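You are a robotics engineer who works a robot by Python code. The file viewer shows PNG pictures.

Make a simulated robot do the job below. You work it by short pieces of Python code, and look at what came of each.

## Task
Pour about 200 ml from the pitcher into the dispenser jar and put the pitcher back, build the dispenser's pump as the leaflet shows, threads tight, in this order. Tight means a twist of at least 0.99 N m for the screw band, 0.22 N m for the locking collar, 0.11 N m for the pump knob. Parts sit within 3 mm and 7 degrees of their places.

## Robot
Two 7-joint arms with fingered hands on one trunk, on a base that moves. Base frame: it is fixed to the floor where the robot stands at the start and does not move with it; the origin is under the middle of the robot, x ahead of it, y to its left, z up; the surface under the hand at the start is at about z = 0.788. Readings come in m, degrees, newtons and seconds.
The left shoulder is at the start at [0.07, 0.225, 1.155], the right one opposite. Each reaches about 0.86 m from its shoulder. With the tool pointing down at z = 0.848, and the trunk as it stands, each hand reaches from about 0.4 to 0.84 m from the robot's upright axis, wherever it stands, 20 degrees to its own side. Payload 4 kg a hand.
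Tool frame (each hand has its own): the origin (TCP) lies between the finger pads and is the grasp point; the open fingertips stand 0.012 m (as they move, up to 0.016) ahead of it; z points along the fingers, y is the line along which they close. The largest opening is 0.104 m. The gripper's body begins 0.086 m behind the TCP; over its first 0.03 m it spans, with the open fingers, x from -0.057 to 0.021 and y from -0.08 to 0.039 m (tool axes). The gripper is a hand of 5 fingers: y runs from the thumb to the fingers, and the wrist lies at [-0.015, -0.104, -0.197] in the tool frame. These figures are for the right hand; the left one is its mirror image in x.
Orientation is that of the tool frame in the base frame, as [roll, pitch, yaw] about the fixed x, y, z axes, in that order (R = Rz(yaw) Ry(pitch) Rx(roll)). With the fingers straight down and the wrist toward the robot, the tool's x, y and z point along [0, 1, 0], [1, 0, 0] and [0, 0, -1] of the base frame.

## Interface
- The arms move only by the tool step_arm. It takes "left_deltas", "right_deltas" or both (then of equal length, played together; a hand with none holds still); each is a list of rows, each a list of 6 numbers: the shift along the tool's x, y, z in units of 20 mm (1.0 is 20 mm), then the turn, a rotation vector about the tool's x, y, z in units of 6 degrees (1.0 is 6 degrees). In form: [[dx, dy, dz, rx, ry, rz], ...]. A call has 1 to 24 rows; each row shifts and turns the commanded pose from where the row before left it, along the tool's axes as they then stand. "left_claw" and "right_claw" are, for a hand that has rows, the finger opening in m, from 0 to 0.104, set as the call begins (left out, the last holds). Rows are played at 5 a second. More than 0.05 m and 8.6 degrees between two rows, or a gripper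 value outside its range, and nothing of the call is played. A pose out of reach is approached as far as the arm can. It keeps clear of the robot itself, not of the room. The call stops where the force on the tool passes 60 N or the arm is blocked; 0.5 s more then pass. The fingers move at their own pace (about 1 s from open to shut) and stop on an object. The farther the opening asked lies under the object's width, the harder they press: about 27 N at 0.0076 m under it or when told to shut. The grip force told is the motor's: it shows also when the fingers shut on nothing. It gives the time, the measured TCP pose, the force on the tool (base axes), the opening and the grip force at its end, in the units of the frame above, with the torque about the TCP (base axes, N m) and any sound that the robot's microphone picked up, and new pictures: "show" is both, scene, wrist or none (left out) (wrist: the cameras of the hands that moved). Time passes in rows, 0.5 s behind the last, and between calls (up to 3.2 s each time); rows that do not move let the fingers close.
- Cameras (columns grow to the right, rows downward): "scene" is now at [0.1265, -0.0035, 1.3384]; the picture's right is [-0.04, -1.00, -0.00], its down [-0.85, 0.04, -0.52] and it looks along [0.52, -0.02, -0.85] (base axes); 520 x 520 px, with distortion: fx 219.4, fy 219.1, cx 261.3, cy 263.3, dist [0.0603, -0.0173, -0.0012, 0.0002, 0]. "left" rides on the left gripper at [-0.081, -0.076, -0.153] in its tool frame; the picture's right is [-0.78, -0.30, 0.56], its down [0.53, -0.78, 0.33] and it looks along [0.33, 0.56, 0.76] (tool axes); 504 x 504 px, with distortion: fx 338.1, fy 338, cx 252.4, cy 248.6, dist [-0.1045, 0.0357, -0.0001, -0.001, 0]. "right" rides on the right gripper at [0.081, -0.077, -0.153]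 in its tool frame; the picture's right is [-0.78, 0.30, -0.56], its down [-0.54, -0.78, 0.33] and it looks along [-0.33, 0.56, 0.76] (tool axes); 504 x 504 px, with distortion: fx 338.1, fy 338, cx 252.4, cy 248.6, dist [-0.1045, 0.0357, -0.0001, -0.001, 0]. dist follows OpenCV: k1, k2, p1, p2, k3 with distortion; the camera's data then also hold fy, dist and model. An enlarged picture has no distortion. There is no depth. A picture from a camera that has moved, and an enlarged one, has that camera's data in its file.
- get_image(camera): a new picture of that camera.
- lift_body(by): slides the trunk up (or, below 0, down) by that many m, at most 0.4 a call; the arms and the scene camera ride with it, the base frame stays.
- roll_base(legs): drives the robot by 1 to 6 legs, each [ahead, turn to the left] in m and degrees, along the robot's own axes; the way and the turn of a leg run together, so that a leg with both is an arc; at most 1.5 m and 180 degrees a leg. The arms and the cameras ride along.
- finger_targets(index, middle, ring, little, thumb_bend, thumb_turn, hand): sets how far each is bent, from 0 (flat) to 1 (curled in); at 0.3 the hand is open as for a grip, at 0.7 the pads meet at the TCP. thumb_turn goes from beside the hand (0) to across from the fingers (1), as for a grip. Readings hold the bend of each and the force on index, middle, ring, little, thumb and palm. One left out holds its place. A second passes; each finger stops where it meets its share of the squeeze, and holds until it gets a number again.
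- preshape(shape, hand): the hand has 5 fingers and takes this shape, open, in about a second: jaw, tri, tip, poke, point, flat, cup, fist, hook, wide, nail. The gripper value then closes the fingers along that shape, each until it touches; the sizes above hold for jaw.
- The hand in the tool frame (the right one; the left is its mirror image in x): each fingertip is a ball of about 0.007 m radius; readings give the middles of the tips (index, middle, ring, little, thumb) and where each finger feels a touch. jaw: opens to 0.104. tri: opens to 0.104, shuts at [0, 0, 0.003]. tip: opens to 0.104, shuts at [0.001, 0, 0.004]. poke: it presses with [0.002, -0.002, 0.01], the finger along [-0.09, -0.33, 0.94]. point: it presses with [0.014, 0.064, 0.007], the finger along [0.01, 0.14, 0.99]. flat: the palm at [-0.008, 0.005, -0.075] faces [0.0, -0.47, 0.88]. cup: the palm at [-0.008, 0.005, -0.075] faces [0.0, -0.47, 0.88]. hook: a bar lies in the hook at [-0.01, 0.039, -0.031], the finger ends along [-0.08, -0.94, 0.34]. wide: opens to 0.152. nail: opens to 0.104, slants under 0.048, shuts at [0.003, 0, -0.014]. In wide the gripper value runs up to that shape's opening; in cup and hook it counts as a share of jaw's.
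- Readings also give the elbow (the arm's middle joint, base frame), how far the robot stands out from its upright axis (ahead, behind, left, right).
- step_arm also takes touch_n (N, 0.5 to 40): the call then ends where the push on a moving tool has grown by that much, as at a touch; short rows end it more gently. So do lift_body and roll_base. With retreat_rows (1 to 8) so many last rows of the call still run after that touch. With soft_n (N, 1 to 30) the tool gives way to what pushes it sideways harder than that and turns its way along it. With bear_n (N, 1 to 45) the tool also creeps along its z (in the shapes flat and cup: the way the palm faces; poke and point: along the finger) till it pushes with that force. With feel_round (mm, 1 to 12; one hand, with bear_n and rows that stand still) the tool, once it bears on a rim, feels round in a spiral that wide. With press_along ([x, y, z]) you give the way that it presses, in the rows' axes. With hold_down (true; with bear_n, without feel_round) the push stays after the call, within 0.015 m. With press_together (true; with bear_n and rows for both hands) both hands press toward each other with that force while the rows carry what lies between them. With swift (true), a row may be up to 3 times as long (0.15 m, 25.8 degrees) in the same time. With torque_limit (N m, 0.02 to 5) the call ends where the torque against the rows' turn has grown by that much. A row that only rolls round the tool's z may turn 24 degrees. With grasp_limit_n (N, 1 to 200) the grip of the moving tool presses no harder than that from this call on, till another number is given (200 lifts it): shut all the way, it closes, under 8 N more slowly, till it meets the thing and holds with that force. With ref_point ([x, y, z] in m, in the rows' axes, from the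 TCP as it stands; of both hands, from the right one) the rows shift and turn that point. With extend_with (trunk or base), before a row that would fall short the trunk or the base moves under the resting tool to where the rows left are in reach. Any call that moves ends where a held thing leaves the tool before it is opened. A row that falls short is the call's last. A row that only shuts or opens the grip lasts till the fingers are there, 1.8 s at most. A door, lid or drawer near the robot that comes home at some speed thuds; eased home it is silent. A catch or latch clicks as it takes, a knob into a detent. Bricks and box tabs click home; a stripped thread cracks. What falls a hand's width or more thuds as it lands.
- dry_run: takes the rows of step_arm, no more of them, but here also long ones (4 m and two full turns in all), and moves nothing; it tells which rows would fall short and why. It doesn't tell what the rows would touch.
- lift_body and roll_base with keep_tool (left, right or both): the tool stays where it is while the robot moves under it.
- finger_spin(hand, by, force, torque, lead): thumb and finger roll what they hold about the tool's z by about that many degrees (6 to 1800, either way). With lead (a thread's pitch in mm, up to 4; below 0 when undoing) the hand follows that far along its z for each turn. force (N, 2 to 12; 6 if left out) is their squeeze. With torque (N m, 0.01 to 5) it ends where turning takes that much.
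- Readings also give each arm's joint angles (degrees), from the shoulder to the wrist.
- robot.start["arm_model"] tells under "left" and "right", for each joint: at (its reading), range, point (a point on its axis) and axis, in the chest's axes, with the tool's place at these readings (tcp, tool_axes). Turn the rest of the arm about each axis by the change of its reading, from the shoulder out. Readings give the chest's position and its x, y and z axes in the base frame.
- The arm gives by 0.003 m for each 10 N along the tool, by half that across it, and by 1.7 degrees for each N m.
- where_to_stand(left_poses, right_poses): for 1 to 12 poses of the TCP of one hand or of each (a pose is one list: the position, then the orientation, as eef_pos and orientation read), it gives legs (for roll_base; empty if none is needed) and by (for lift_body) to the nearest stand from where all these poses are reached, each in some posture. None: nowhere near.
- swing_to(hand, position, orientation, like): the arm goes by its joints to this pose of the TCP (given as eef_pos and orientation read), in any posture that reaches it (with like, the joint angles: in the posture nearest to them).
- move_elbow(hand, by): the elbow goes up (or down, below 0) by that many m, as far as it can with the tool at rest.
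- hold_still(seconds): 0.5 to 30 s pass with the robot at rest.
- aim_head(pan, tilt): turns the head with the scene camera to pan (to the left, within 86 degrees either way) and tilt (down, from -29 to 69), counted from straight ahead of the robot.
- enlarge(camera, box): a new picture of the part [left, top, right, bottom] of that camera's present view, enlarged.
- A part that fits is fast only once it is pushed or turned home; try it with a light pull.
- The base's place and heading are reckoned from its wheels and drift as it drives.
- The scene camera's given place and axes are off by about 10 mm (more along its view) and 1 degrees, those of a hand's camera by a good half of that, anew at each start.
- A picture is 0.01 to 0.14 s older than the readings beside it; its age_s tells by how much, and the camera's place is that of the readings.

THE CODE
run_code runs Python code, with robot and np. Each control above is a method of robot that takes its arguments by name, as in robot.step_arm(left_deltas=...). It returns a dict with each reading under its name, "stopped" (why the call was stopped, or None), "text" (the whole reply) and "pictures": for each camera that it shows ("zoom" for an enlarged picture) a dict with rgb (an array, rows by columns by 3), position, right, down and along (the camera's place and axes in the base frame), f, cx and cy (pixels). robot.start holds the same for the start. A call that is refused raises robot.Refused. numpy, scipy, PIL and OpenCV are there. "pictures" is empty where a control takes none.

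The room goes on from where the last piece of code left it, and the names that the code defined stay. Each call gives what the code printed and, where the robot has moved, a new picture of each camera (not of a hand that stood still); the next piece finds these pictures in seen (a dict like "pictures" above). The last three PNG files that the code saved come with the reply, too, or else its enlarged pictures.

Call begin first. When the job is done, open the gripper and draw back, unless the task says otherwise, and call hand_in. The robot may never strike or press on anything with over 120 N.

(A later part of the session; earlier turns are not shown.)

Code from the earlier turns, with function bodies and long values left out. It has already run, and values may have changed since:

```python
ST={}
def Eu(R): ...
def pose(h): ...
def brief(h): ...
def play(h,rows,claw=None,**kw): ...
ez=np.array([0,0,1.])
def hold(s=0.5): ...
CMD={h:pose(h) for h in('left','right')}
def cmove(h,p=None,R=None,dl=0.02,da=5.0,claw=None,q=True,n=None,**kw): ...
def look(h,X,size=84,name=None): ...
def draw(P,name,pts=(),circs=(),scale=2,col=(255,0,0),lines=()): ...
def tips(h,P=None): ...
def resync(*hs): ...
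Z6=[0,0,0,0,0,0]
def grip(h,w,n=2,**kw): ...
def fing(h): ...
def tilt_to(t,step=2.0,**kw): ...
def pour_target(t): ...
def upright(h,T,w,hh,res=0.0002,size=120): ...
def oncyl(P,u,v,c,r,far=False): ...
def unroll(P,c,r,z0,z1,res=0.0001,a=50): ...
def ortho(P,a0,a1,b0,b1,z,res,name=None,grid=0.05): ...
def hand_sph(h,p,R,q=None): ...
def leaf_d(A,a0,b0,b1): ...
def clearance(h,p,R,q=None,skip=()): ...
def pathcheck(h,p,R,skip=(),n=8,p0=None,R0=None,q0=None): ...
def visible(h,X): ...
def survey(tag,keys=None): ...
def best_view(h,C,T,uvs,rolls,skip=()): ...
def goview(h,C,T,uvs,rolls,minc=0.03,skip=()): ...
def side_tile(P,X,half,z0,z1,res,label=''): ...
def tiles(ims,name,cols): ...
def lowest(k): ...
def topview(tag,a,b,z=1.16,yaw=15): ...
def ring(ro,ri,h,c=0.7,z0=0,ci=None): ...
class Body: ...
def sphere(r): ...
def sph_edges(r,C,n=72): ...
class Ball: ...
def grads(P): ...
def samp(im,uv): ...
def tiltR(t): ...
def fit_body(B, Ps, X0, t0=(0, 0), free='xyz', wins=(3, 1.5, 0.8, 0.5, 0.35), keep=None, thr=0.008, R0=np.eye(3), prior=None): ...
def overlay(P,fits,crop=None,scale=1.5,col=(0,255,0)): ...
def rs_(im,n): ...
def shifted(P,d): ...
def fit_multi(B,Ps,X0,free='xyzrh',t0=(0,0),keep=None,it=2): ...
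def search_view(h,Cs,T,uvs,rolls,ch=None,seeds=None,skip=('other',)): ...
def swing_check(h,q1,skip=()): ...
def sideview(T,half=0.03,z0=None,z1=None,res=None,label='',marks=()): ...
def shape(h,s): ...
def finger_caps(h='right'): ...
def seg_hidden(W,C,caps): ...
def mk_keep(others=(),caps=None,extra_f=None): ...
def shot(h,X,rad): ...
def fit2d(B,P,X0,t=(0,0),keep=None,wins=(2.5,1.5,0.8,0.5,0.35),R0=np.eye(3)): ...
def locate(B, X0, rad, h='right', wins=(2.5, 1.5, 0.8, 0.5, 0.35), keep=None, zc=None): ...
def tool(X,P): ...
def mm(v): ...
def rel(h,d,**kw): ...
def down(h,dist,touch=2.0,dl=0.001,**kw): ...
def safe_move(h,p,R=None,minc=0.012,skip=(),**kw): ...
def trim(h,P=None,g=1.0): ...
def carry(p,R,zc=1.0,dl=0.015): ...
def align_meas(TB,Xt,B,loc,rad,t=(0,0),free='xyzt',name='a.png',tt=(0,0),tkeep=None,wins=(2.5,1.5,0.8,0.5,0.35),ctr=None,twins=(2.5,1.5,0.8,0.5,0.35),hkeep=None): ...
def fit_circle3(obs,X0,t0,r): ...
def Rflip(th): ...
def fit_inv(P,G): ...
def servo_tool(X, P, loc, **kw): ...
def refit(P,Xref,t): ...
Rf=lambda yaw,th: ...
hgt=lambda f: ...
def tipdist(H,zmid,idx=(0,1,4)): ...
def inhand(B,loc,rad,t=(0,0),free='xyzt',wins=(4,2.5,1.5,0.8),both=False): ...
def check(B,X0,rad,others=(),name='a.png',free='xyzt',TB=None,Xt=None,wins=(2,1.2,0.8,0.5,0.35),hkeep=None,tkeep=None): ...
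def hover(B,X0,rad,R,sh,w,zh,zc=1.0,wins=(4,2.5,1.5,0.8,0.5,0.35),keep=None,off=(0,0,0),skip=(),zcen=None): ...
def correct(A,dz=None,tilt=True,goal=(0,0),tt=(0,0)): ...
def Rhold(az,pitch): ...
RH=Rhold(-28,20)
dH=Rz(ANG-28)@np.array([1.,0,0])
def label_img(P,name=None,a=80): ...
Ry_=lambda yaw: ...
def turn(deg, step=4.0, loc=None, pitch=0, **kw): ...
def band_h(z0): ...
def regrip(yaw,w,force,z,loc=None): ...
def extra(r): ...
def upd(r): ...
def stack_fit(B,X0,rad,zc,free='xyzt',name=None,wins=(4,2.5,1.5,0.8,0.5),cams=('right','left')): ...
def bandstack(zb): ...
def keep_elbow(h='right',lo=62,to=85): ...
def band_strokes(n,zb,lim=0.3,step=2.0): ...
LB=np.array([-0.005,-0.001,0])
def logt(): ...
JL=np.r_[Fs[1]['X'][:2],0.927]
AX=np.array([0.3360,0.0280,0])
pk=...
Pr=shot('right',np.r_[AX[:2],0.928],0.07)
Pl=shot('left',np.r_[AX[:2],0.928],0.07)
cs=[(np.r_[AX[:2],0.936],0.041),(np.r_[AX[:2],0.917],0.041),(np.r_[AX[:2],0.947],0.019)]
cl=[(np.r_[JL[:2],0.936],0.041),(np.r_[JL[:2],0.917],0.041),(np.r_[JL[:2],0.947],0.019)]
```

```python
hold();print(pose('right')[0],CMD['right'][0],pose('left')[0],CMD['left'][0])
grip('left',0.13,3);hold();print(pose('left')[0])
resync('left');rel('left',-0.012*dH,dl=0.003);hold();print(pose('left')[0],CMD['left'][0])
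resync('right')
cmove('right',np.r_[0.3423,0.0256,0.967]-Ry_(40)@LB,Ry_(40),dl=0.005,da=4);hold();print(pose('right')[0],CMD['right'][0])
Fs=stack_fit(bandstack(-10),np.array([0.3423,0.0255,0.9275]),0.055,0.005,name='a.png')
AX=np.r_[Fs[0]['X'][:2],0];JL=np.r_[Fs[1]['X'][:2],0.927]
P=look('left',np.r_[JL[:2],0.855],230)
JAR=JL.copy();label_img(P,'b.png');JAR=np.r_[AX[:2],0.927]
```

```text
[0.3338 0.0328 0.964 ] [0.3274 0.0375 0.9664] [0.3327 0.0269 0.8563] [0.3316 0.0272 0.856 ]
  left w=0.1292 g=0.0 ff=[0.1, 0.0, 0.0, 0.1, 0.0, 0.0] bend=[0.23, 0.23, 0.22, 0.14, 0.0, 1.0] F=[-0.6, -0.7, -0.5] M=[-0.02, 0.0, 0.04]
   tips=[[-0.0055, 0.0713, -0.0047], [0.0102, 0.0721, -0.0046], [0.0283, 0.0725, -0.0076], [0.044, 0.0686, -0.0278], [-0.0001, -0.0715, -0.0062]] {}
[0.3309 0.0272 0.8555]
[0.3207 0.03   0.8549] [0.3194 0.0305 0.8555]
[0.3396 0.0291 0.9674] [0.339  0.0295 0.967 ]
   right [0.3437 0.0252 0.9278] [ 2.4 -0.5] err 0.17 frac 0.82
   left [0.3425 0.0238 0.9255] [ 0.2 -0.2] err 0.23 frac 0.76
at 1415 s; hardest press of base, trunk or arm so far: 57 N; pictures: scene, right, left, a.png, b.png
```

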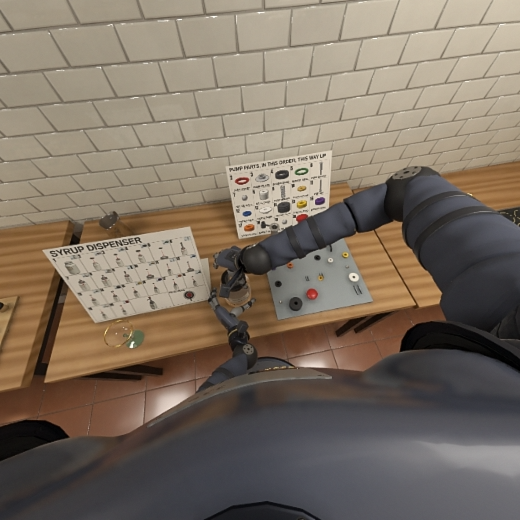

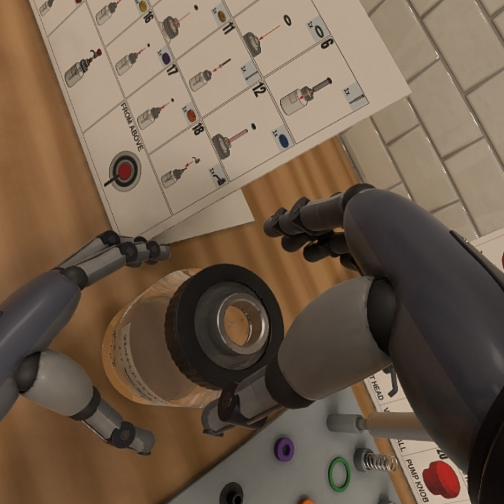

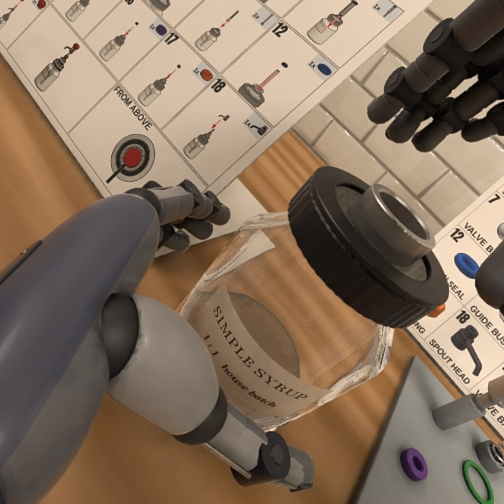

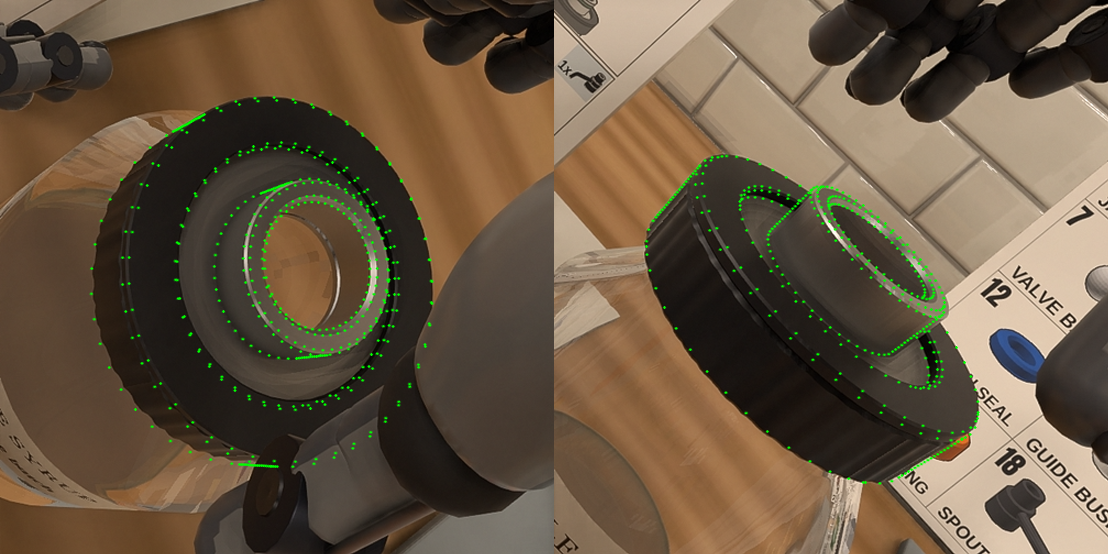

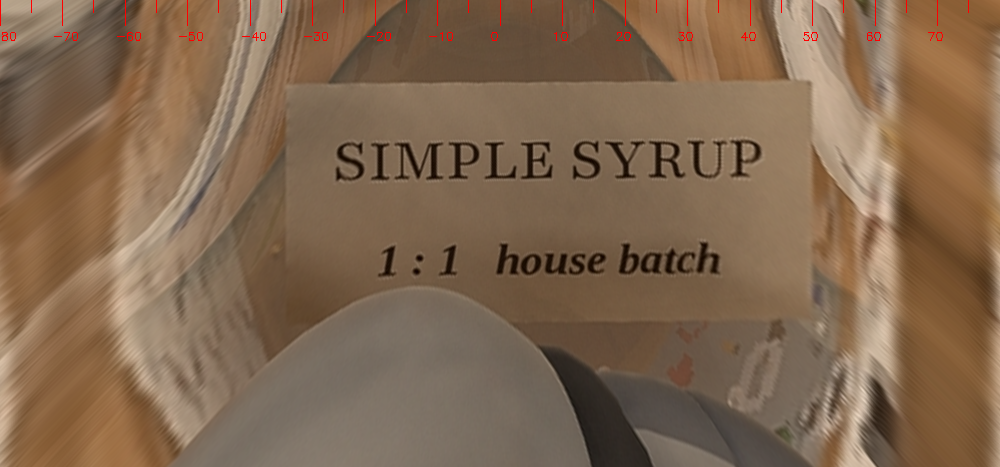

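```python
AX=np.array([0.3432,0.0248,0])
trim('left',g=0.7);trim('right',g=0.7)
cmove('left',np.r_[JL[:2],0.856]-0.000*dH+0.002*np.cross(ez,dH)*0,RH,dl=0.003,da=1,touch_n=4);hold();brief('left')
LB=np.array([-0.004,-0.0005,0])
cmove('right',np.r_[AX[:2],0.965]-Ry_(40)@LB,Ry_(40),dl=0.005,da=4)
down('right',0.035,touch=3,dl=0.003)
grip('right',0.0,5,grasp_limit_n=200);hold();print(ST['right_mean force'],ST['right_moment'])
grip('left',0.0,6,grasp_limit_n=200);hold();fing('left');brief('left');brief('right')
pk=0
for i in range(14):
    m=ST['right_moment'][2]
    a,r=turn(2.5 if m<0.9 else 2,step=1.0,loc=LB);logt();m=ST['right_moment'][2]
    if m>1.2 or r['stopped'] or m<pk-0.12 or np.linalg.norm(ST['right_wrist_force'][:2])>7 or ST['right_finger forces'][4]<10: break
    pk=max(pk,m)
hold(1.0);logt();print({k:v for k,v in ST.items() if 'mean' in k or 'sound' in k})
```

```text
left: t=1420.1 p=[0.3423 0.0239 0.8565] o=[179.9, 69.8, 163.7] F=[-0.1, -0.5, -0.5] M=[-0.04, -0.01, 0.0] w=0.1293 g=0.0 ff=[0.1, 0.0, 0.0, 0.1, 0.0, 0.0] q=[-5.2, -1.1, -44.9, 61.6, -97.2, -54.7, -165.2] el=[-0.076, 0.1284, 1.0859]
  down: hit=False z=0.9302 F=[0.9, -0.1, 0.0] ff=[0.1, 0.1, 0.1, 0.0, 0.1, 0.0]
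  right w=0.0713 g=26.6 ff=[13.9, 7.4, 3.3, 0.0, 25.4, 0.0] bend=[0.41, 0.4, 0.44, 0.44, 0.47, 0.99] F=[-1.1, 0.6, -1.3] M=[-0.03, 0.03, 0.07]
   tips=[[0.0053, 0.0443, 0.0042], [-0.0113, 0.0467, 0.0038], [-0.0281, 0.0407, 0.0009], [-0.0431, 0.0415, -0.0127], [0.0003, -0.042, 0.0032]] {'right_touch': [[0.004, 0.0416, 0.0039], [-0.0104, 0.0417, 0.0042], [-0.025, 0.0375, -0.0003], None, [0.0005, -0.0384, 0.0027]]}
[-1.32, -0.05, -0.12] [0.02, 0.0, 0.02]
  left w=0.0969 g=27.1 ff=[25.6, 6.9, 3.7, 0.0, 32.8, 0.0] bend=[0.28, 0.34, 0.35, 0.36, 0.35, 0.97] F=[-2.8, 4.5, 2.0] M=[0.11, -0.06, 0.17]
   tips=[[-0.0046, 0.0611, 0.0025], [0.0107, 0.054, 0.0056], [0.027, 0.0541, 0.0004], [0.0433, 0.0521, -0.0152], [-0.0002, -0.0593, 0.002]] {'left_touch': [[-0.0075, 0.0485, -0.0148], [0.0118, 0.0488, 0.0049], [0.0268, 0.0488, 0.0014], None, [-0.0014, -0.0472, -0.0207]]}
  left w=0.0969 g=26.6 ff=[25.6, 6.8, 3.7, 0.0, 32.9, 0.1] bend=[0.28, 0.34, 0.35, 0.36, 0.35, 0.97] F=[-2.1, 5.1, 2.1] M=[0.09, -0.08, 0.13]
   tips=[[-0.0047, 0.0597, 0.0018], [0.0107, 0.054, 0.0056], [0.027, 0.0541, 0.0004], [0.0433, 0.0521, -0.0152], [-0.0002, -0.0593, 0.002]] {'left_touch': [[-0.0068, 0.0475, -0.0152], [0.0113, 0.0488, 0.005], [0.027, 0.0482, 0.0009], None, [-0.0023, -0.0468, -0.0213]]}
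left: t=1430.7 p=[0.3415 0.0275 0.8569] o=[179.3, 70.0, 163.5] F=[-2.1, 5.1, 2.1] M=[0.09, -0.08, 0.13] w=0.0969 g=26.6 ff=[25.6, 6.8, 3.7, 0.0, 32.9, 0.1] q=[-5.4, -1.0, -44.8, 61.8, -97.3, -55.2, -165.3] el=[-0.0771, 0.129, 1.0877]
right: t=1430.7 p=[0.3389 0.0262 0.9292] o=[179.1, 0.1, 141.7] F=[0.4, -3.1, -0.4] M=[0.01, 0.04, -0.02] w=0.071 g=27.1 ff=[12.7, 7.4, 3.8, 0.0, 26.1, 0.0] q=[64.8, 21.9, -114.7, 98.7, 16.0, -44.9, 76.1] el=[0.3235, -0.3358, 1.2752]
  turned 2.1 z=0.9316 F=[-0.5, -2.2, 0.0] M=[0.13, -0.06, 0.04] Ml=[-0.06, -0.03, 0.02] ff=[1.0, 0.5, 0.2, 0.0, 3.1, 0.0]
   yaw 37.8 Mr [0.13, -0.06, 0.04] Ml [-0.06, -0.03, 0.02] Fr [-0.5, -2.2, 0.0] ffr [1.0, 0.5, 0.2, 0.0, 3.1, 0.0] thumb [-0.0004, -0.0436, 0.0029] idx [0.0077, 0.0435, 0.0034] Lth [0.0014, -0.0591, 0.0011] Lo [-179.9, 70.0, 164.1]
   yaw 37.8 Mr [-0.01, -0.01, 0.1] Ml [-0.04, -0.07, -0.1] Fr [-0.3, -3.1, 0.6] ffr [0.0, 0.0, 0.1, 0.0, 0.0, 0.0] thumb [-0.0011, -0.0424, 0.0028] idx [0.0078, 0.0419, 0.004] Lth [0.0009, -0.06, 0.0012] Lo [-179.9, 70.0, 163.9]
{'left_mean force': [-0.52, 3.24, 1.07], 'right_mean force': [-0.63, -2.74, 2.2]}
at 1433 s; hardest press of base, trunk or arm so far: 57 N; pictures: scene, right, left
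```

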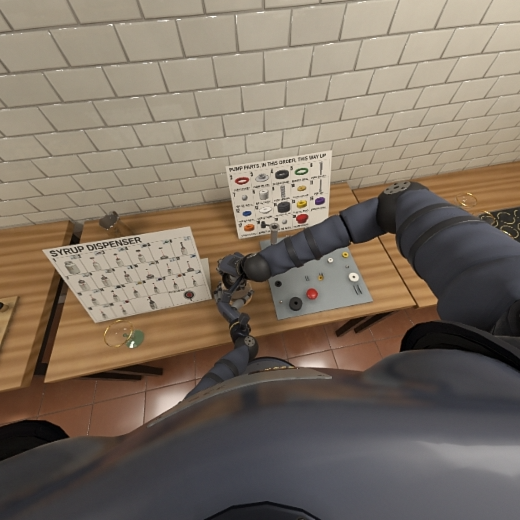

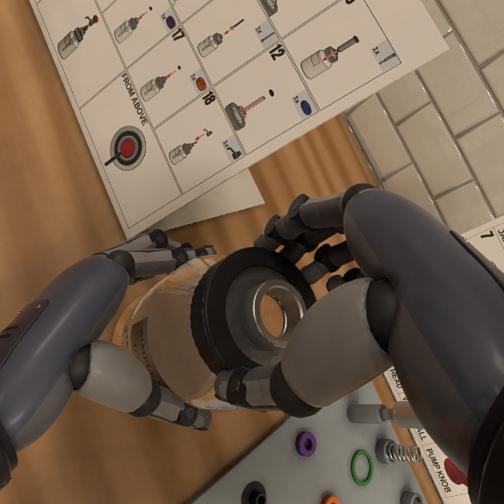

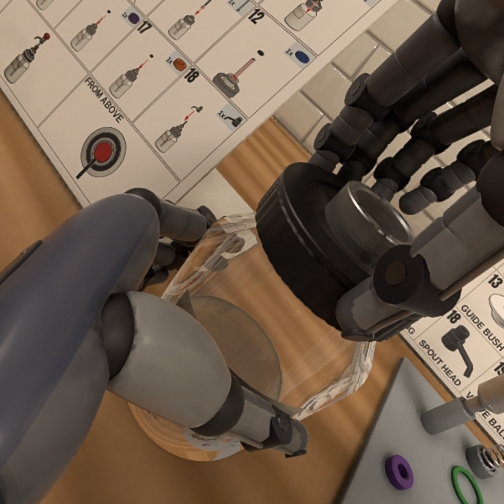

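```python
for i in range(5):
    r=hold(0.5);print(ST['right_wrist_force'],ST['right_moment'],ST['left_wrist_force'],ST['left_moment'],ST['right_finger forces'],ST['left_finger forces'],ST['right_gripper_width'],ST['right_grasp_force'])
print(r['text'])
```

```text
[-2.0, -6.4, 8.4] [-0.16, 0.04, 0.01] [0.0, 4.3, 1.1] [-0.04, -0.09, -0.04] [0.0, 0.1, 0.0, 0.0, 0.0, 0.0] [24.4, 6.0, 3.5, 0.0, 32.7, 0.0] 0.0631 27.3
[1.2, -3.8, 2.7] [-0.03, -0.09, 0.05] [-0.5, 3.9, 1.5] [-0.04, -0.01, -0.06] [0.0, 0.0, 0.0, 0.1, 0.0, 0.0] [24.4, 6.3, 3.6, 0.1, 32.3, 0.1] 0.0613 15.6
[-2.0, -5.4, 5.0] [0.13, -0.09, 0.07] [0.9, 5.2, 1.7] [0.07, -0.03, -0.06] [0.0, 0.0, 0.0, 0.0, 0.1, 0.0] [21.2, 7.0, 4.3, 0.0, 29.9, 0.0] 0.0643 26.8
[-1.1, -5.3, 2.0] [-0.05, 0.0, 0.1] [1.7, 4.0, 0.6] [0.06, -0.07, -0.1] [0.0, 0.0, 0.0, 0.1, 0.0, 0.1] [20.8, 7.2, 4.1, 0.0, 29.1, 0.1] 0.0624 26.9
[-0.4, -5.5, 1.9] [-0.01, -0.05, 0.12] [-1.0, 5.4, 0.3] [0.02, -0.04, -0.07] [0.0, 0.1, 0.1, 0.1, 0.1, 0.0] [22.7, 6.5, 4.6, 0.0, 30.4, 0.0] 0.0606 26.6
clock: 1435.3
left_eef_pos: [0.3426, 0.0265, 0.8574]
left_orientation: [179.4, 69.9, 163.2]
left_wrist_force: [-1.0, 5.4, 0.3]
left_mean force: [0.46, 5.0, 0.66]
left_moment: [0.02, -0.04, -0.07]
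left_gripper_width: 0.0964
left_grasp_force: 26.9
left_shape: wide
left_bend: [0.29, 0.34, 0.35, 0.36, 0.34, 0.97]
left_finger forces: [22.7, 6.5, 4.6, 0.0, 30.4, 0.0]
left_fingertips: [[-0.0061, 0.0591, 0.0023], [0.0105, 0.0544, 0.0042], [0.0272, 0.0518, 0.0002], [0.0433, 0.0521, -0.0152], [-0.0005, -0.0598, 0.0026]]
left_touch: [[-0.0079, 0.0452, -0.0168], [0.0118, 0.0496, 0.0042], [0.0273, 0.0483, 0.0035], -, [-0.0016, -0.0466, -0.0206]]
left_joint angles: [-5.3, -0.9, -44.9, 61.9, -97.2, -54.7, -165.3]
left_elbow: [-0.0765, 0.1269, 1.0864]
right_eef_pos: [0.3407, 0.0268, 0.9314]
right_orientation: [179.1, 0.2, 139.7]
right_wrist_force: [-0.4, -5.5, 1.9]
right_mean force: [-0.67, -4.91, 2.12]
right_moment: [-0.01, -0.05, 0.12]
right_gripper_width: 0.0606
right_grasp_force: 26.6
right_shape: jaw
right_bend: [0.41, 0.38, 0.42, 0.46, 0.56, 1.0]
right_finger forces: [0.0, 0.1, 0.1, 0.1, 0.1, 0.0]
right_fingertips: [[0.0076, 0.0443, 0.0037], [-0.0113, 0.0479, 0.0037], [-0.029, 0.0442, 0.0001], [-0.0429, 0.041, -0.0117], [-0.001, -0.039, 0.0039]]
right_joint angles: [64.2, 21.8, -113.9, 99.3, 15.6, -47.2, 77.4]
right_elbow: [0.3205, -0.3352, 1.2737]
trunk travel left (down, up): [-0.912, 0.028]
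robot x, y, heading: [-0.0876, -0.0837, 12.0]
stands out: [0.515, 0.27, 0.308, 0.402]
chest position: [-0.0864, -0.0839, 1.4178]
chest axes: [[0.9784, 0.2069, 0.0002], [-0.2069, 0.9784, 0.0001], [-0.0002, -0.0002, 1.0]]
head pan, tilt: [-11.9, 61.9]
hardest press of base, trunk or arm so far: 57 N
stops so far: 1
at 1435 s; hardest press of base, trunk or arm so far: 57 N; pictures: scene
```

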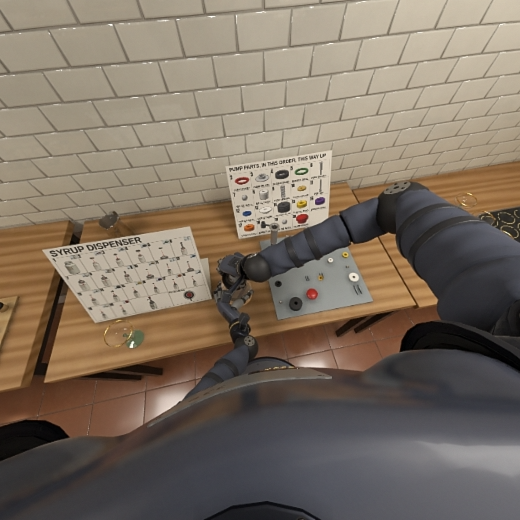

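```python
ims=[]
for i in range(4):
    hold(0.5);P=look('right',np.r_[AX[:2],0.93],230);ims.append(np.asarray(P['rgb']).astype(np.uint8));print(ST['right_fingertips'][4],ST['right_fingertips'][0],ST['right_bend'],ST['right_finger forces'],ST['right_wrist_force'])
grip('right',0.1,3);hold();fing('right');fing('left')
P=look('right',np.r_[AX[:2],0.93],230);ims.append(np.asarray(P['rgb']).astype(np.uint8))
ims.append(np.clip(np.abs(ims[0].astype(int)-ims[1].astype(int))*4,0,255).astype(np.uint8))
tiles(ims,'a.png',3)
```

```text
[-0.0016, -0.0396, 0.0032] [0.0086, 0.0449, 0.0047] [0.41, 0.38, 0.42, 0.46, 0.54, 1.0] [0.0, 0.0, 0.1, 0.2, 0.2, 0.0] [-1.5, -4.1, 1.8]
[-0.0016, -0.0396, 0.0032] [0.0086, 0.0449, 0.0047] [0.41, 0.38, 0.42, 0.46, 0.55, 1.0] [0.0, 0.1, 0.0, 0.0, 0.1, 0.1] [0.3, -5.1, 0.7]
[-0.001, -0.039, 0.003] [0.0077, 0.044, 0.0047] [0.41, 0.38, 0.42, 0.46, 0.56, 1.0] [0.0, 0.0, 0.1, 0.0, 0.4, 0.0] [-0.9, -4.3, 0.5]
[-0.001, -0.0407, 0.0033] [0.0078, 0.0448, 0.0041] [0.41, 0.38, 0.42, 0.46, 0.54, 1.0] [0.0, 0.1, 0.0, 0.0, 0.0, 0.0] [-1.1, -4.3, 1.2]
  right w=0.0971 g=0.0 ff=[0.1, 0.0, 0.0, 0.1, 0.1, 0.0] bend=[0.32, 0.31, 0.32, 0.35, 0.34, 0.97] F=[0.2, 0.8, 0.4] M=[-0.01, 0.0, 0.0]
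   tips=[[0.005, 0.0565, 0.0045], [-0.0113, 0.057, 0.0038], [-0.0284, 0.0571, 0.0008], [-0.0415, 0.0537, -0.0168], [-0.0002, -0.0583, 0.0022]] {}
  right w=0.0971 g=0.0 ff=[0.1, 0.0, 0.1, 0.0, 0.0, 0.1] bend=[0.32, 0.31, 0.32, 0.35, 0.34, 0.97] F=[-0.2, 0.3, 0.5] M=[0.01, 0.01, 0.01]
   tips=[[0.005, 0.0565, 0.0045], [-0.0113, 0.057, 0.0038], [-0.0284, 0.0571, 0.0008], [-0.0415, 0.0537, -0.0168], [-0.0002, -0.0583, 0.0022]] {}
  left w=0.0971 g=26.9 ff=[19.4, 6.9, 4.4, 0.0, 28.5, 0.0] bend=[0.3, 0.34, 0.35, 0.36, 0.34, 0.97] F=[-0.8, 2.5, 1.3] M=[0.1, -0.07, 0.0]
   tips=[[-0.006, 0.0582, 0.0032], [0.0105, 0.0544, 0.0042], [0.0265, 0.052, 0.0009], [0.0433, 0.0521, -0.0152], [-0.0005, -0.0598, 0.0026]] {'left_touch': [[-0.008, 0.0448, -0.0175], [0.0111, 0.0488, 0.0048], [0.0266, 0.0478, 0.0027], None, [-0.0021, -0.0463, -0.0199]]}
at 1440 s; hardest press of base, trunk or arm so far: 57 N; pictures: scene, right, a.png
```

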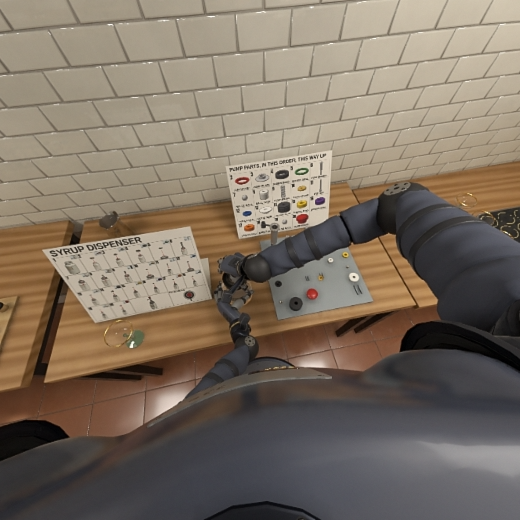

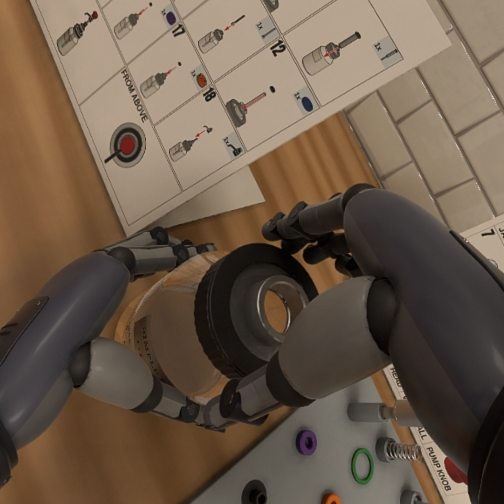

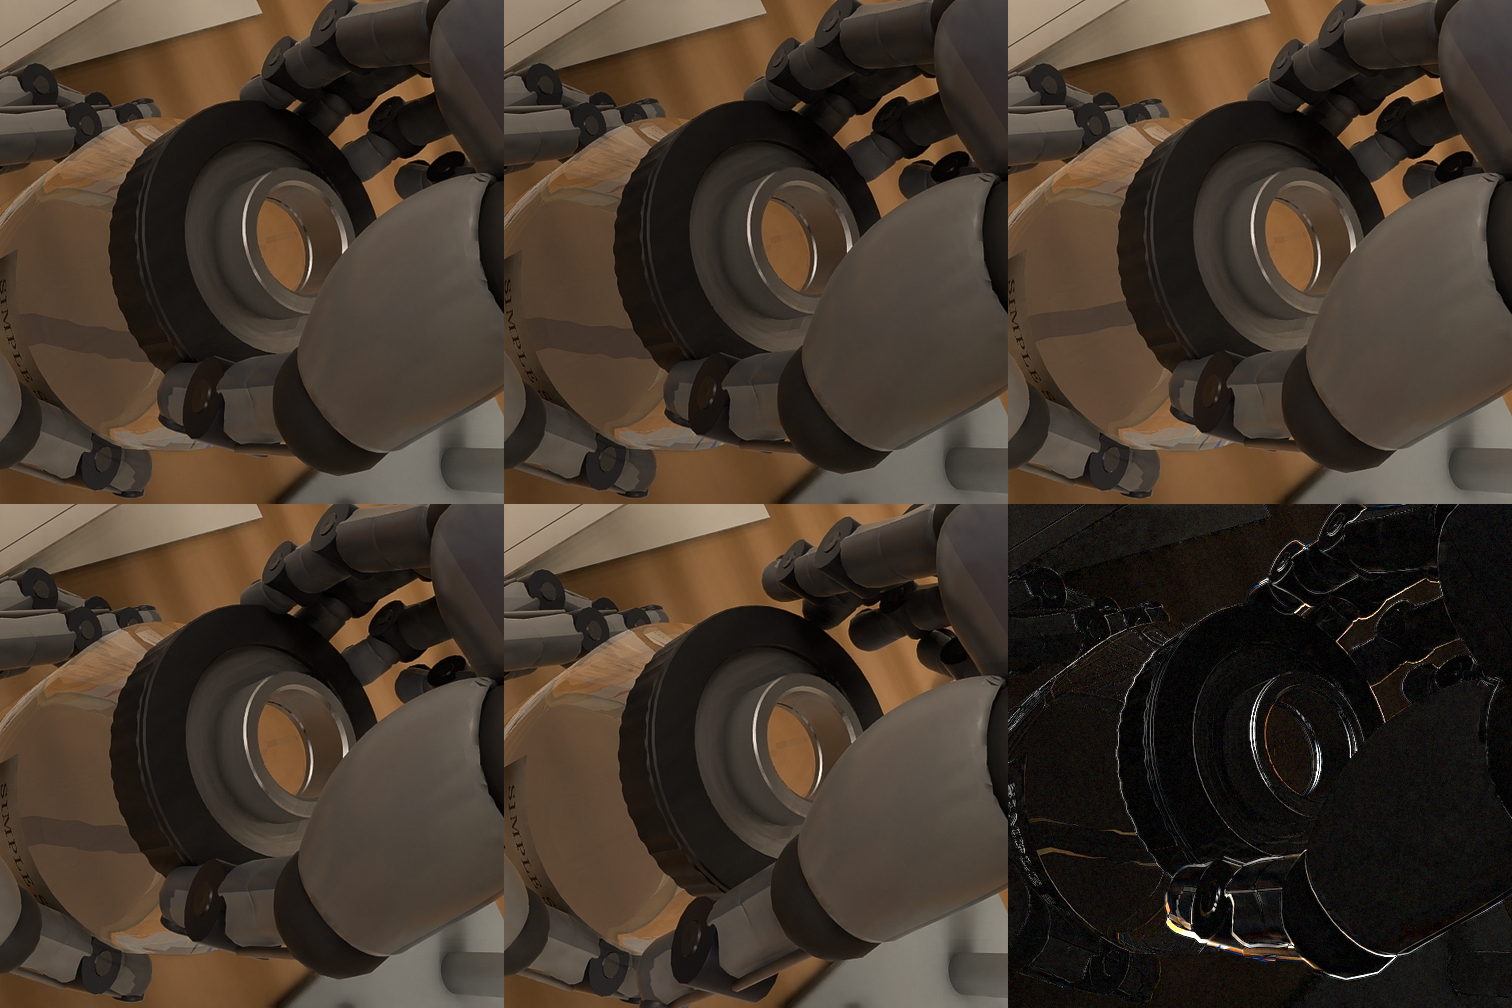

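```python
resync('right');rel('right',[0,0,0.001]);hold();resync('right');print(pose('right')[0])
Fs=stack_fit(bandstack(-10),np.array([0.3437,0.0235,0.9275]),0.055,0.005,name='a.png')
AX=np.r_[Fs[0]['X'][:2],0]-[0.0004,0.0004,0]
LB=np.array([-0.005,-0.001,0])
cmove('right',np.r_[AX[:2],0.9295]-Ry_(42)@LB,Ry_(42),dl=0.002,da=2);hold();print(pose('right')[0],CMD['right'][0])
grip('right',0.0,5,grasp_limit_n=200);hold();print(ST['right_mean force'],ST['right_moment'])
def tighten(goal=1.2,n=30,st=1.0):
    pk=0
    for i in range(n):
        a,r=turn(st,step=0.5,loc=LB);m=ST['right_moment'][2]
        if m>goal or r['stopped'] or m<pk-0.15 or np.linalg.norm(ST['right_wrist_force'][:2])>8 or ST['right_finger forces'][4]<10: break
        pk=max(pk,m)
    logt()
tighten()
```

```text
[0.3394 0.0276 0.9308]
   right [0.3468 0.022  0.926 ] [ 1.9 -0.7] err 0.17 frac 0.60
   left [0.3453 0.0197 0.9274] [-0.   0.8] err 0.18 frac 0.73
[0.344  0.0242 0.9291] [0.343  0.0253 0.9295]
  right w=0.0738 g=27.5 ff=[13.4, 7.7, 3.2, 0.0, 24.4, 0.0] bend=[0.41, 0.41, 0.45, 0.46, 0.44, 0.99] F=[-0.3, -0.1, -0.4] M=[-0.05, 0.03, 0.08]
   tips=[[0.0062, 0.0438, 0.0036], [-0.0121, 0.0454, 0.0035], [-0.0278, 0.0403, 0.0002], [-0.043, 0.0417, -0.0132], [0.0011, -0.0428, 0.0032]] {'right_touch': [[0.0056, 0.0403, 0.0032], [-0.011, 0.0416, 0.0036], [-0.0244, 0.0357, 0.0], None, [0.0002, -0.039, 0.0028]]}
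[-0.32, -0.05, 0.42] [-0.02, 0.03, 0.06]
  turned 0.6 z=0.9306 F=[-1.7, -0.3, 1.2] M=[0.03, -0.01, 0.07] Ml=[0.15, 0.04, -0.01] ff=[13.2, 7.7, 3.4, 0.1, 26.0, 0.0]
  turned 1.1 z=0.9306 F=[-0.1, -0.4, 0.2] M=[-0.01, -0.03, 0.17] Ml=[0.11, 0.01, 0.01] ff=[13.1, 8.4, 4.0, 0.0, 26.0, 0.1]
  turned 0.6 z=0.9305 F=[-1.7, -0.2, -0.3] M=[0.02, -0.02, 0.21] Ml=[0.09, -0.01, -0.08] ff=[12.9, 7.9, 4.0, 0.0, 26.0, 0.0]
  turned 1.1 z=0.9305 F=[-1.4, -1.1, 0.0] M=[-0.02, 0.03, 0.28] Ml=[0.08, -0.02, -0.25] ff=[12.8, 7.7, 3.8, 0.1, 25.2, 0.1]
  turned 1.3 z=0.9304 F=[0.8, 1.8, 0.1] M=[0.1, -0.02, 0.08] Ml=[0.12, -0.06, -0.15] ff=[0.7, 0.4, 0.4, 0.0, 0.9, 0.0]
   yaw 37.0 Mr [0.1, -0.02, 0.08] Ml [0.12, -0.06, -0.15] Fr [0.8, 1.8, 0.1] ffr [0.7, 0.4, 0.4, 0.0, 0.9, 0.0] thumb [0.0009, -0.0448, 0.0037] idx [0.0081, 0.042, 0.003] Lth [0.001, -0.059, 0.0022] Lo [179.9, 69.8, 163.4]
at 1449 s; hardest press of base, trunk or arm so far: 57 N; pictures: scene, right, a.png
```

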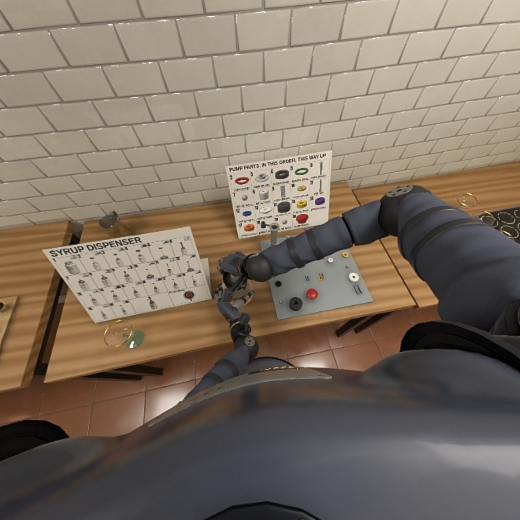

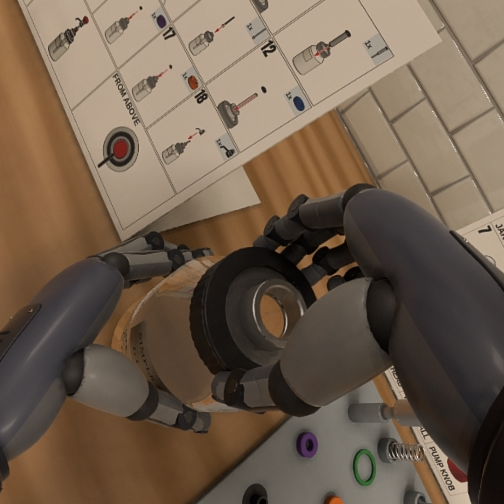

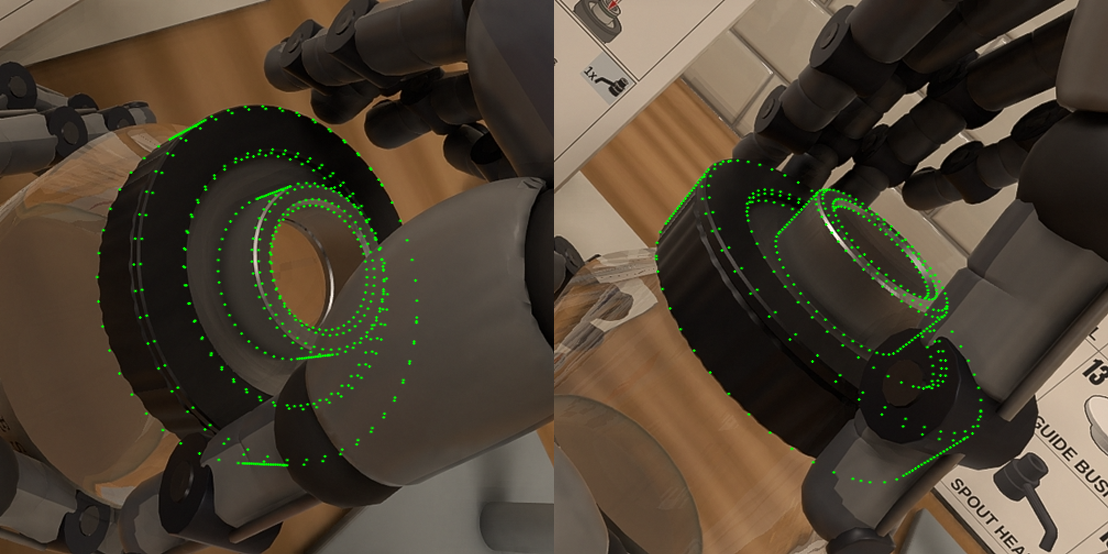

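```python
def st(tag=''):
    print(tag,'ff',ST['right_finger forces'],'g',ST['right_grasp_force'],'w',ST['right_gripper_width'],'M',ST['right_moment'],'F',ST['right_wrist_force'],'th',ST['right_fingertips'][4],'bend',ST['right_bend'])
hold();st('now')
for f in (18,10,5):
    play('right',[Z6]*3,claw=0.0,grasp_limit_n=f);st(f)
    if ST['right_finger forces'][4]>2: break
play('right',[Z6]*3,claw=0.0,grasp_limit_n=200);st(200);hold();st()
```

```text
now ff [0.1, 0.1, 0.1, 0.1, 0.1, 0.1] g 0.1 w 0.0659 M [0.25, -0.3, 0.05] F [-1.7, -1.3, 3.8] th [0.0005, -0.0422, 0.0029] bend [0.43, 0.4, 0.45, 0.47, 0.49, 0.99]
18 ff [0.0, 0.0, 0.0, 0.0, 0.0, 0.0] g 18.0 w 0.0706 M [0.11, -0.08, 0.1] F [-2.1, -0.5, 3.7] th [-0.0015, -0.0435, 0.0027] bend [0.42, 0.4, 0.44, 0.46, 0.45, 1.0]
10 ff [0.0, 0.0, 0.0, 0.0, 0.0, 0.0] g 10.2 w 0.0716 M [0.06, -0.08, 0.05] F [-2.0, -1.9, 4.1] th [0.0, -0.0429, 0.0035] bend [0.42, 0.4, 0.44, 0.46, 0.44, 0.99]
5 ff [0.0, 0.1, 0.0, 0.0, 0.1, 0.0] g 5.4 w 0.0696 M [0.16, -0.15, 0.09] F [-1.2, -2.5, 6.0] th [-0.0004, -0.044, 0.0011] bend [0.42, 0.4, 0.44, 0.46, 0.45, 0.99]
200 ff [1.7, 0.9, 0.3, 0.1, 3.2, 0.0] g 27.1 w 0.0637 M [0.05, -0.07, 0.06] F [-3.0, -2.3, 3.7] th [0.0002, -0.0423, 0.0029] bend [0.42, 0.4, 0.44, 0.48, 0.52, 0.99]
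 ff [0.0, 0.1, 0.1, 0.0, 0.0, 0.1] g 6.6 w 0.0645 M [0.11, -0.16, 0.02] F [-0.2, -1.1, 4.9] th [0.0, -0.0414, 0.0027] bend [0.42, 0.4, 0.44, 0.51, 0.5, 0.99]
at 1454 s; hardest press of base, trunk or arm so far: 57 N; pictures: scene, right
```

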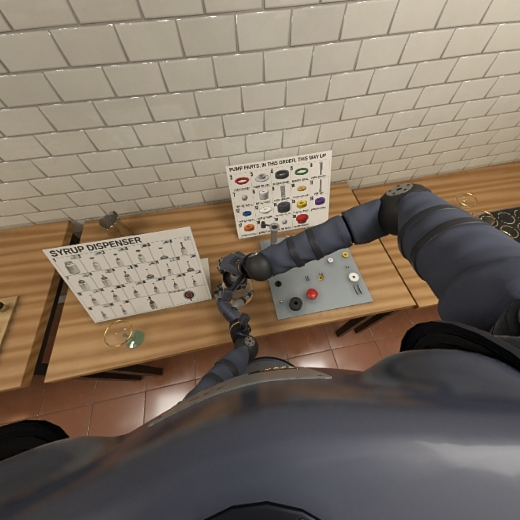

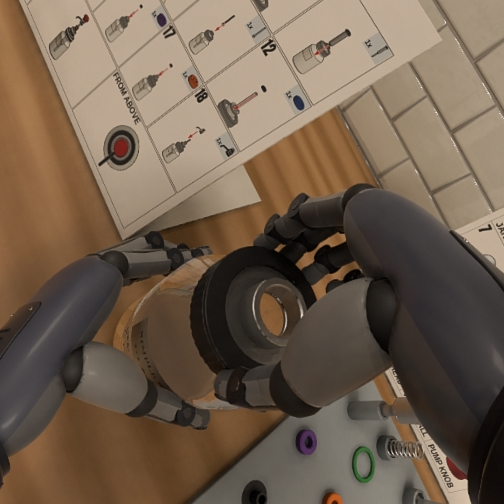

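```python
def reopen(yaw,z=0.9295,shp=None,w=0.102,fit=True):
    global AX
    play('right',[Z6]*3,claw=w,grasp_limit_n=200)
    if shp and ST['right_shape']!=shp:
        rel('right',[0,0,0.03],dl=0.01);shape('right',shp);play('right',[Z6]*2,claw=w)
    else: rel('right',[0,0,0.012],dl=0.004)
    hold();resync('right')
    Fs=stack_fit(bandstack(-10),np.r_[AX[:2],0.9275],0.055,0.005,name='a.png',wins=(6,4,2.5,1.5,0.8,0.5))
    AX=np.r_[Fs[0]['X'][:2]*0.6+(Fs[1]['X'][:2]+[0.001,0.0015])*0.4,0]
    zc=CMD['right'][0][2]
    cmove('right',np.r_[AX[:2],zc]-Ry_(yaw)@LB,Ry_(yaw),dl=0.003,da=3);down('right',zc-z,touch=3,dl=0.003)
reopen(42)
grip('right',0.0,5,grasp_limit_n=200);hold();st('closed')
a,r=turn(12,step=4,loc=LB,torque_limit=1.15);st('turn1')
if ST['right_finger forces'][4]>10 and not r['stopped']:
    a,r=turn(8,step=2,loc=LB,torque_limit=max(0.1,1.2-ST['right_moment'][2]));st('turn2')
hold();st();logt()
```

```text
right [0.3478 0.0198 0.9279] [ 1.4 -0.4] err 0.16 frac 0.70
   left [0.3463 0.0178 0.9266] [-0.5  0.2] err 0.19 frac 0.80
  down: hit=False z=0.9293 F=[0.3, 0.5, -0.7] ff=[0.0, 0.0, 0.0, 0.0, 0.0, 0.0]
  right w=0.0772 g=26.7 ff=[16.3, 7.8, 0.0, 0.0, 25.0, 0.1] bend=[0.35, 0.4, 0.41, 0.33, 0.47, 0.99] F=[-2.6, -1.8, 1.3] M=[0.04, 0.0, -0.01]
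   tips=[[0.0064, 0.0481, 0.0062], [-0.0111, 0.0457, 0.004], [-0.0278, 0.0456, -0.0001], [-0.0428, 0.055, -0.0184], [-0.0007, -0.0433, 0.0034]] {'right_touch': [[0.0055, 0.0412, -0.0038], [-0.0099, 0.042, 0.0034], None, None, [-0.0004, -0.0374, 0.0026]]}
closed ff [16.4, 7.8, 0.0, 0.0, 25.0, 0.0] g 27.3 w 0.0772 M [0.05, 0.02, 0.03] F [-1.8, -1.2, 1.5] th [-0.0007, -0.0433, 0.0034] bend [0.35, 0.4, 0.41, 0.33, 0.47, 0.99]
  turned 10.6 z=0.9287 F=[-3.6, 0.6, -0.2] M=[0.11, -0.06, 0.79] Ml=[0.01, -0.08, -0.66] ff=[13.2, 9.6, 0.0, 0.0, 22.2, 0.0]
turn1 ff [13.2, 9.6, 0.0, 0.0, 22.2, 0.0] g 27.1 w 0.0777 M [0.11, -0.06, 0.79] F [-3.6, 0.6, -0.2] th [-0.0066, -0.0427, 0.0029] bend [0.36, 0.39, 0.41, 0.33, 0.47, 1.0]
  ! ['stopped in row 3 (right hand): the torque grew by the amount asked; the commanded pose is now the measured one']
  turned 1.5 z=0.9292 F=[-0.5, -2.8, 0.6] M=[-0.05, 0.0, 1.08] Ml=[-0.04, -0.06, -0.78] ff=[14.5, 8.7, 0.0, 0.0, 21.9, 0.0]
turn2 ff [14.5, 8.7, 0.0, 0.0, 21.9, 0.0] g 27.9 w 0.0718 M [-0.05, 0.0, 1.08] F [-0.5, -2.8, 0.6] th [-0.0013, -0.0422, 0.0029] bend [0.36, 0.39, 0.41, 0.33, 0.48, 0.99]
 ff [14.4, 8.9, 0.1, 0.1, 22.3, 0.0] g 27.0 w 0.0717 M [-0.09, -0.01, 1.04] F [0.5, -3.5, 0.3] th [-0.0013, -0.0422, 0.0029] bend [0.36, 0.39, 0.41, 0.33, 0.48, 0.99]
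   yaw 29.9 Mr [-0.09, -0.01, 1.04] Ml [0.02, -0.06, -0.82] Fr [0.5, -3.5, 0.3] ffr [14.4, 8.9, 0.1, 0.1, 22.3, 0.0] thumb [-0.0013, -0.0422, 0.0029] idx [0.0056, 0.0481, 0.006] Lth [0.0015, -0.0583, 0.0026] Lo [-179.9, 70.3, 160.8]
at 1467 s; hardest press of base, trunk or arm so far: 57 N; pictures: scene, right, a.png
```

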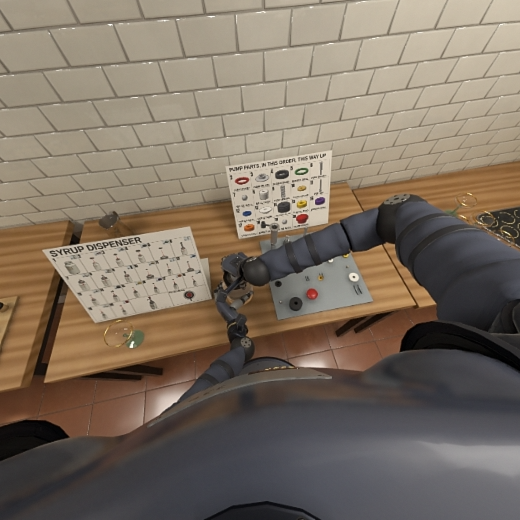

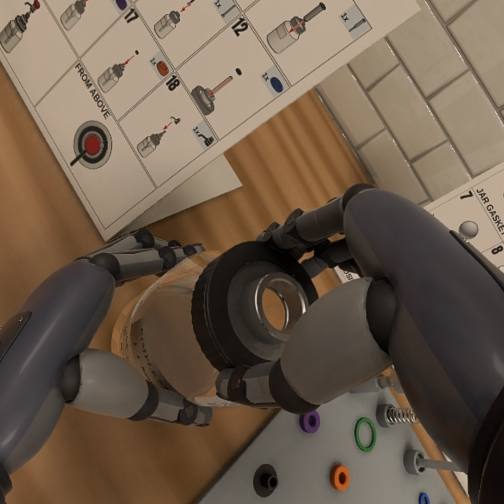

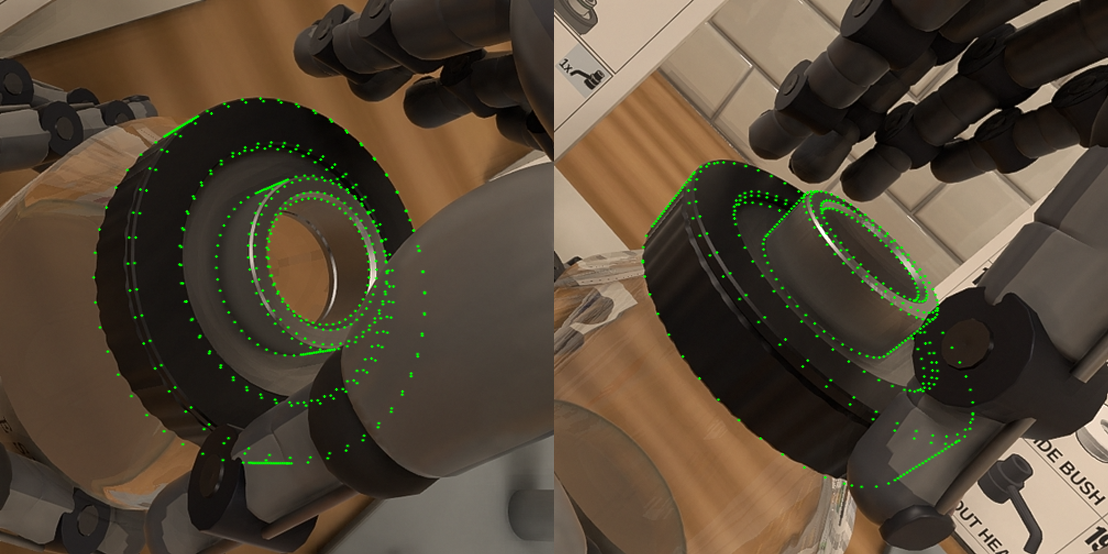

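```python
resync('right')
pk=0
for i in range(12):
    a,r=turn(1.0,step=1.0,loc=LB);m=ST['right_moment'][2]
    if m>1.24 or r['stopped'] or m<pk-0.15 or np.linalg.norm(ST['right_wrist_force'][:2])>9 or ST['right_finger forces'][4]<10: break
    pk=max(pk,m)
for i in range(2): hold();logt()
```

```text
turned 0.8 z=0.9294 F=[0.3, -3.3, 0.5] M=[-0.09, -0.05, 1.21] Ml=[0.02, -0.05, -0.96] ff=[16.1, 8.2, 0.1, 0.0, 22.5, 0.0]
  turned 0.7 z=0.9294 F=[-0.6, -3.8, 1.0] M=[0.04, -0.07, 1.23] Ml=[-0.01, -0.11, -0.97] ff=[16.7, 7.8, 0.0, 0.0, 22.5, 0.1]
  turned 1.5 z=0.9303 F=[2.3, -3.7, 0.5] M=[-0.03, -0.06, 0.96] Ml=[0.02, -0.02, -0.9] ff=[17.4, 7.5, 0.0, 0.1, 21.0, 0.1]
   yaw 26.6 Mr [-0.03, -0.04, 0.97] Ml [0.05, -0.05, -0.94] Fr [3.3, -4.5, 0.4] ffr [17.0, 7.5, 0.0, 0.1, 21.2, 0.0] thumb [0.0001, -0.0423, 0.003] idx [0.0051, 0.0489, 0.0066] Lth [0.0015, -0.056, 0.0024] Lo [179.8, 70.1, 160.3]
   yaw 26.6 Mr [-0.01, -0.05, 0.98] Ml [0.02, -0.06, -0.94] Fr [3.1, -3.8, -0.2] ffr [17.0, 7.5, 0.0, 0.0, 21.1, 0.0] thumb [0.0001, -0.0423, 0.003] idx [0.0051, 0.0489, 0.0066] Lth [-0.0001, -0.056, 0.0018] Lo [179.8, 70.1, 160.3]
at 1470 s; hardest press of base, trunk or arm so far: 57 N; pictures: scene, right
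```

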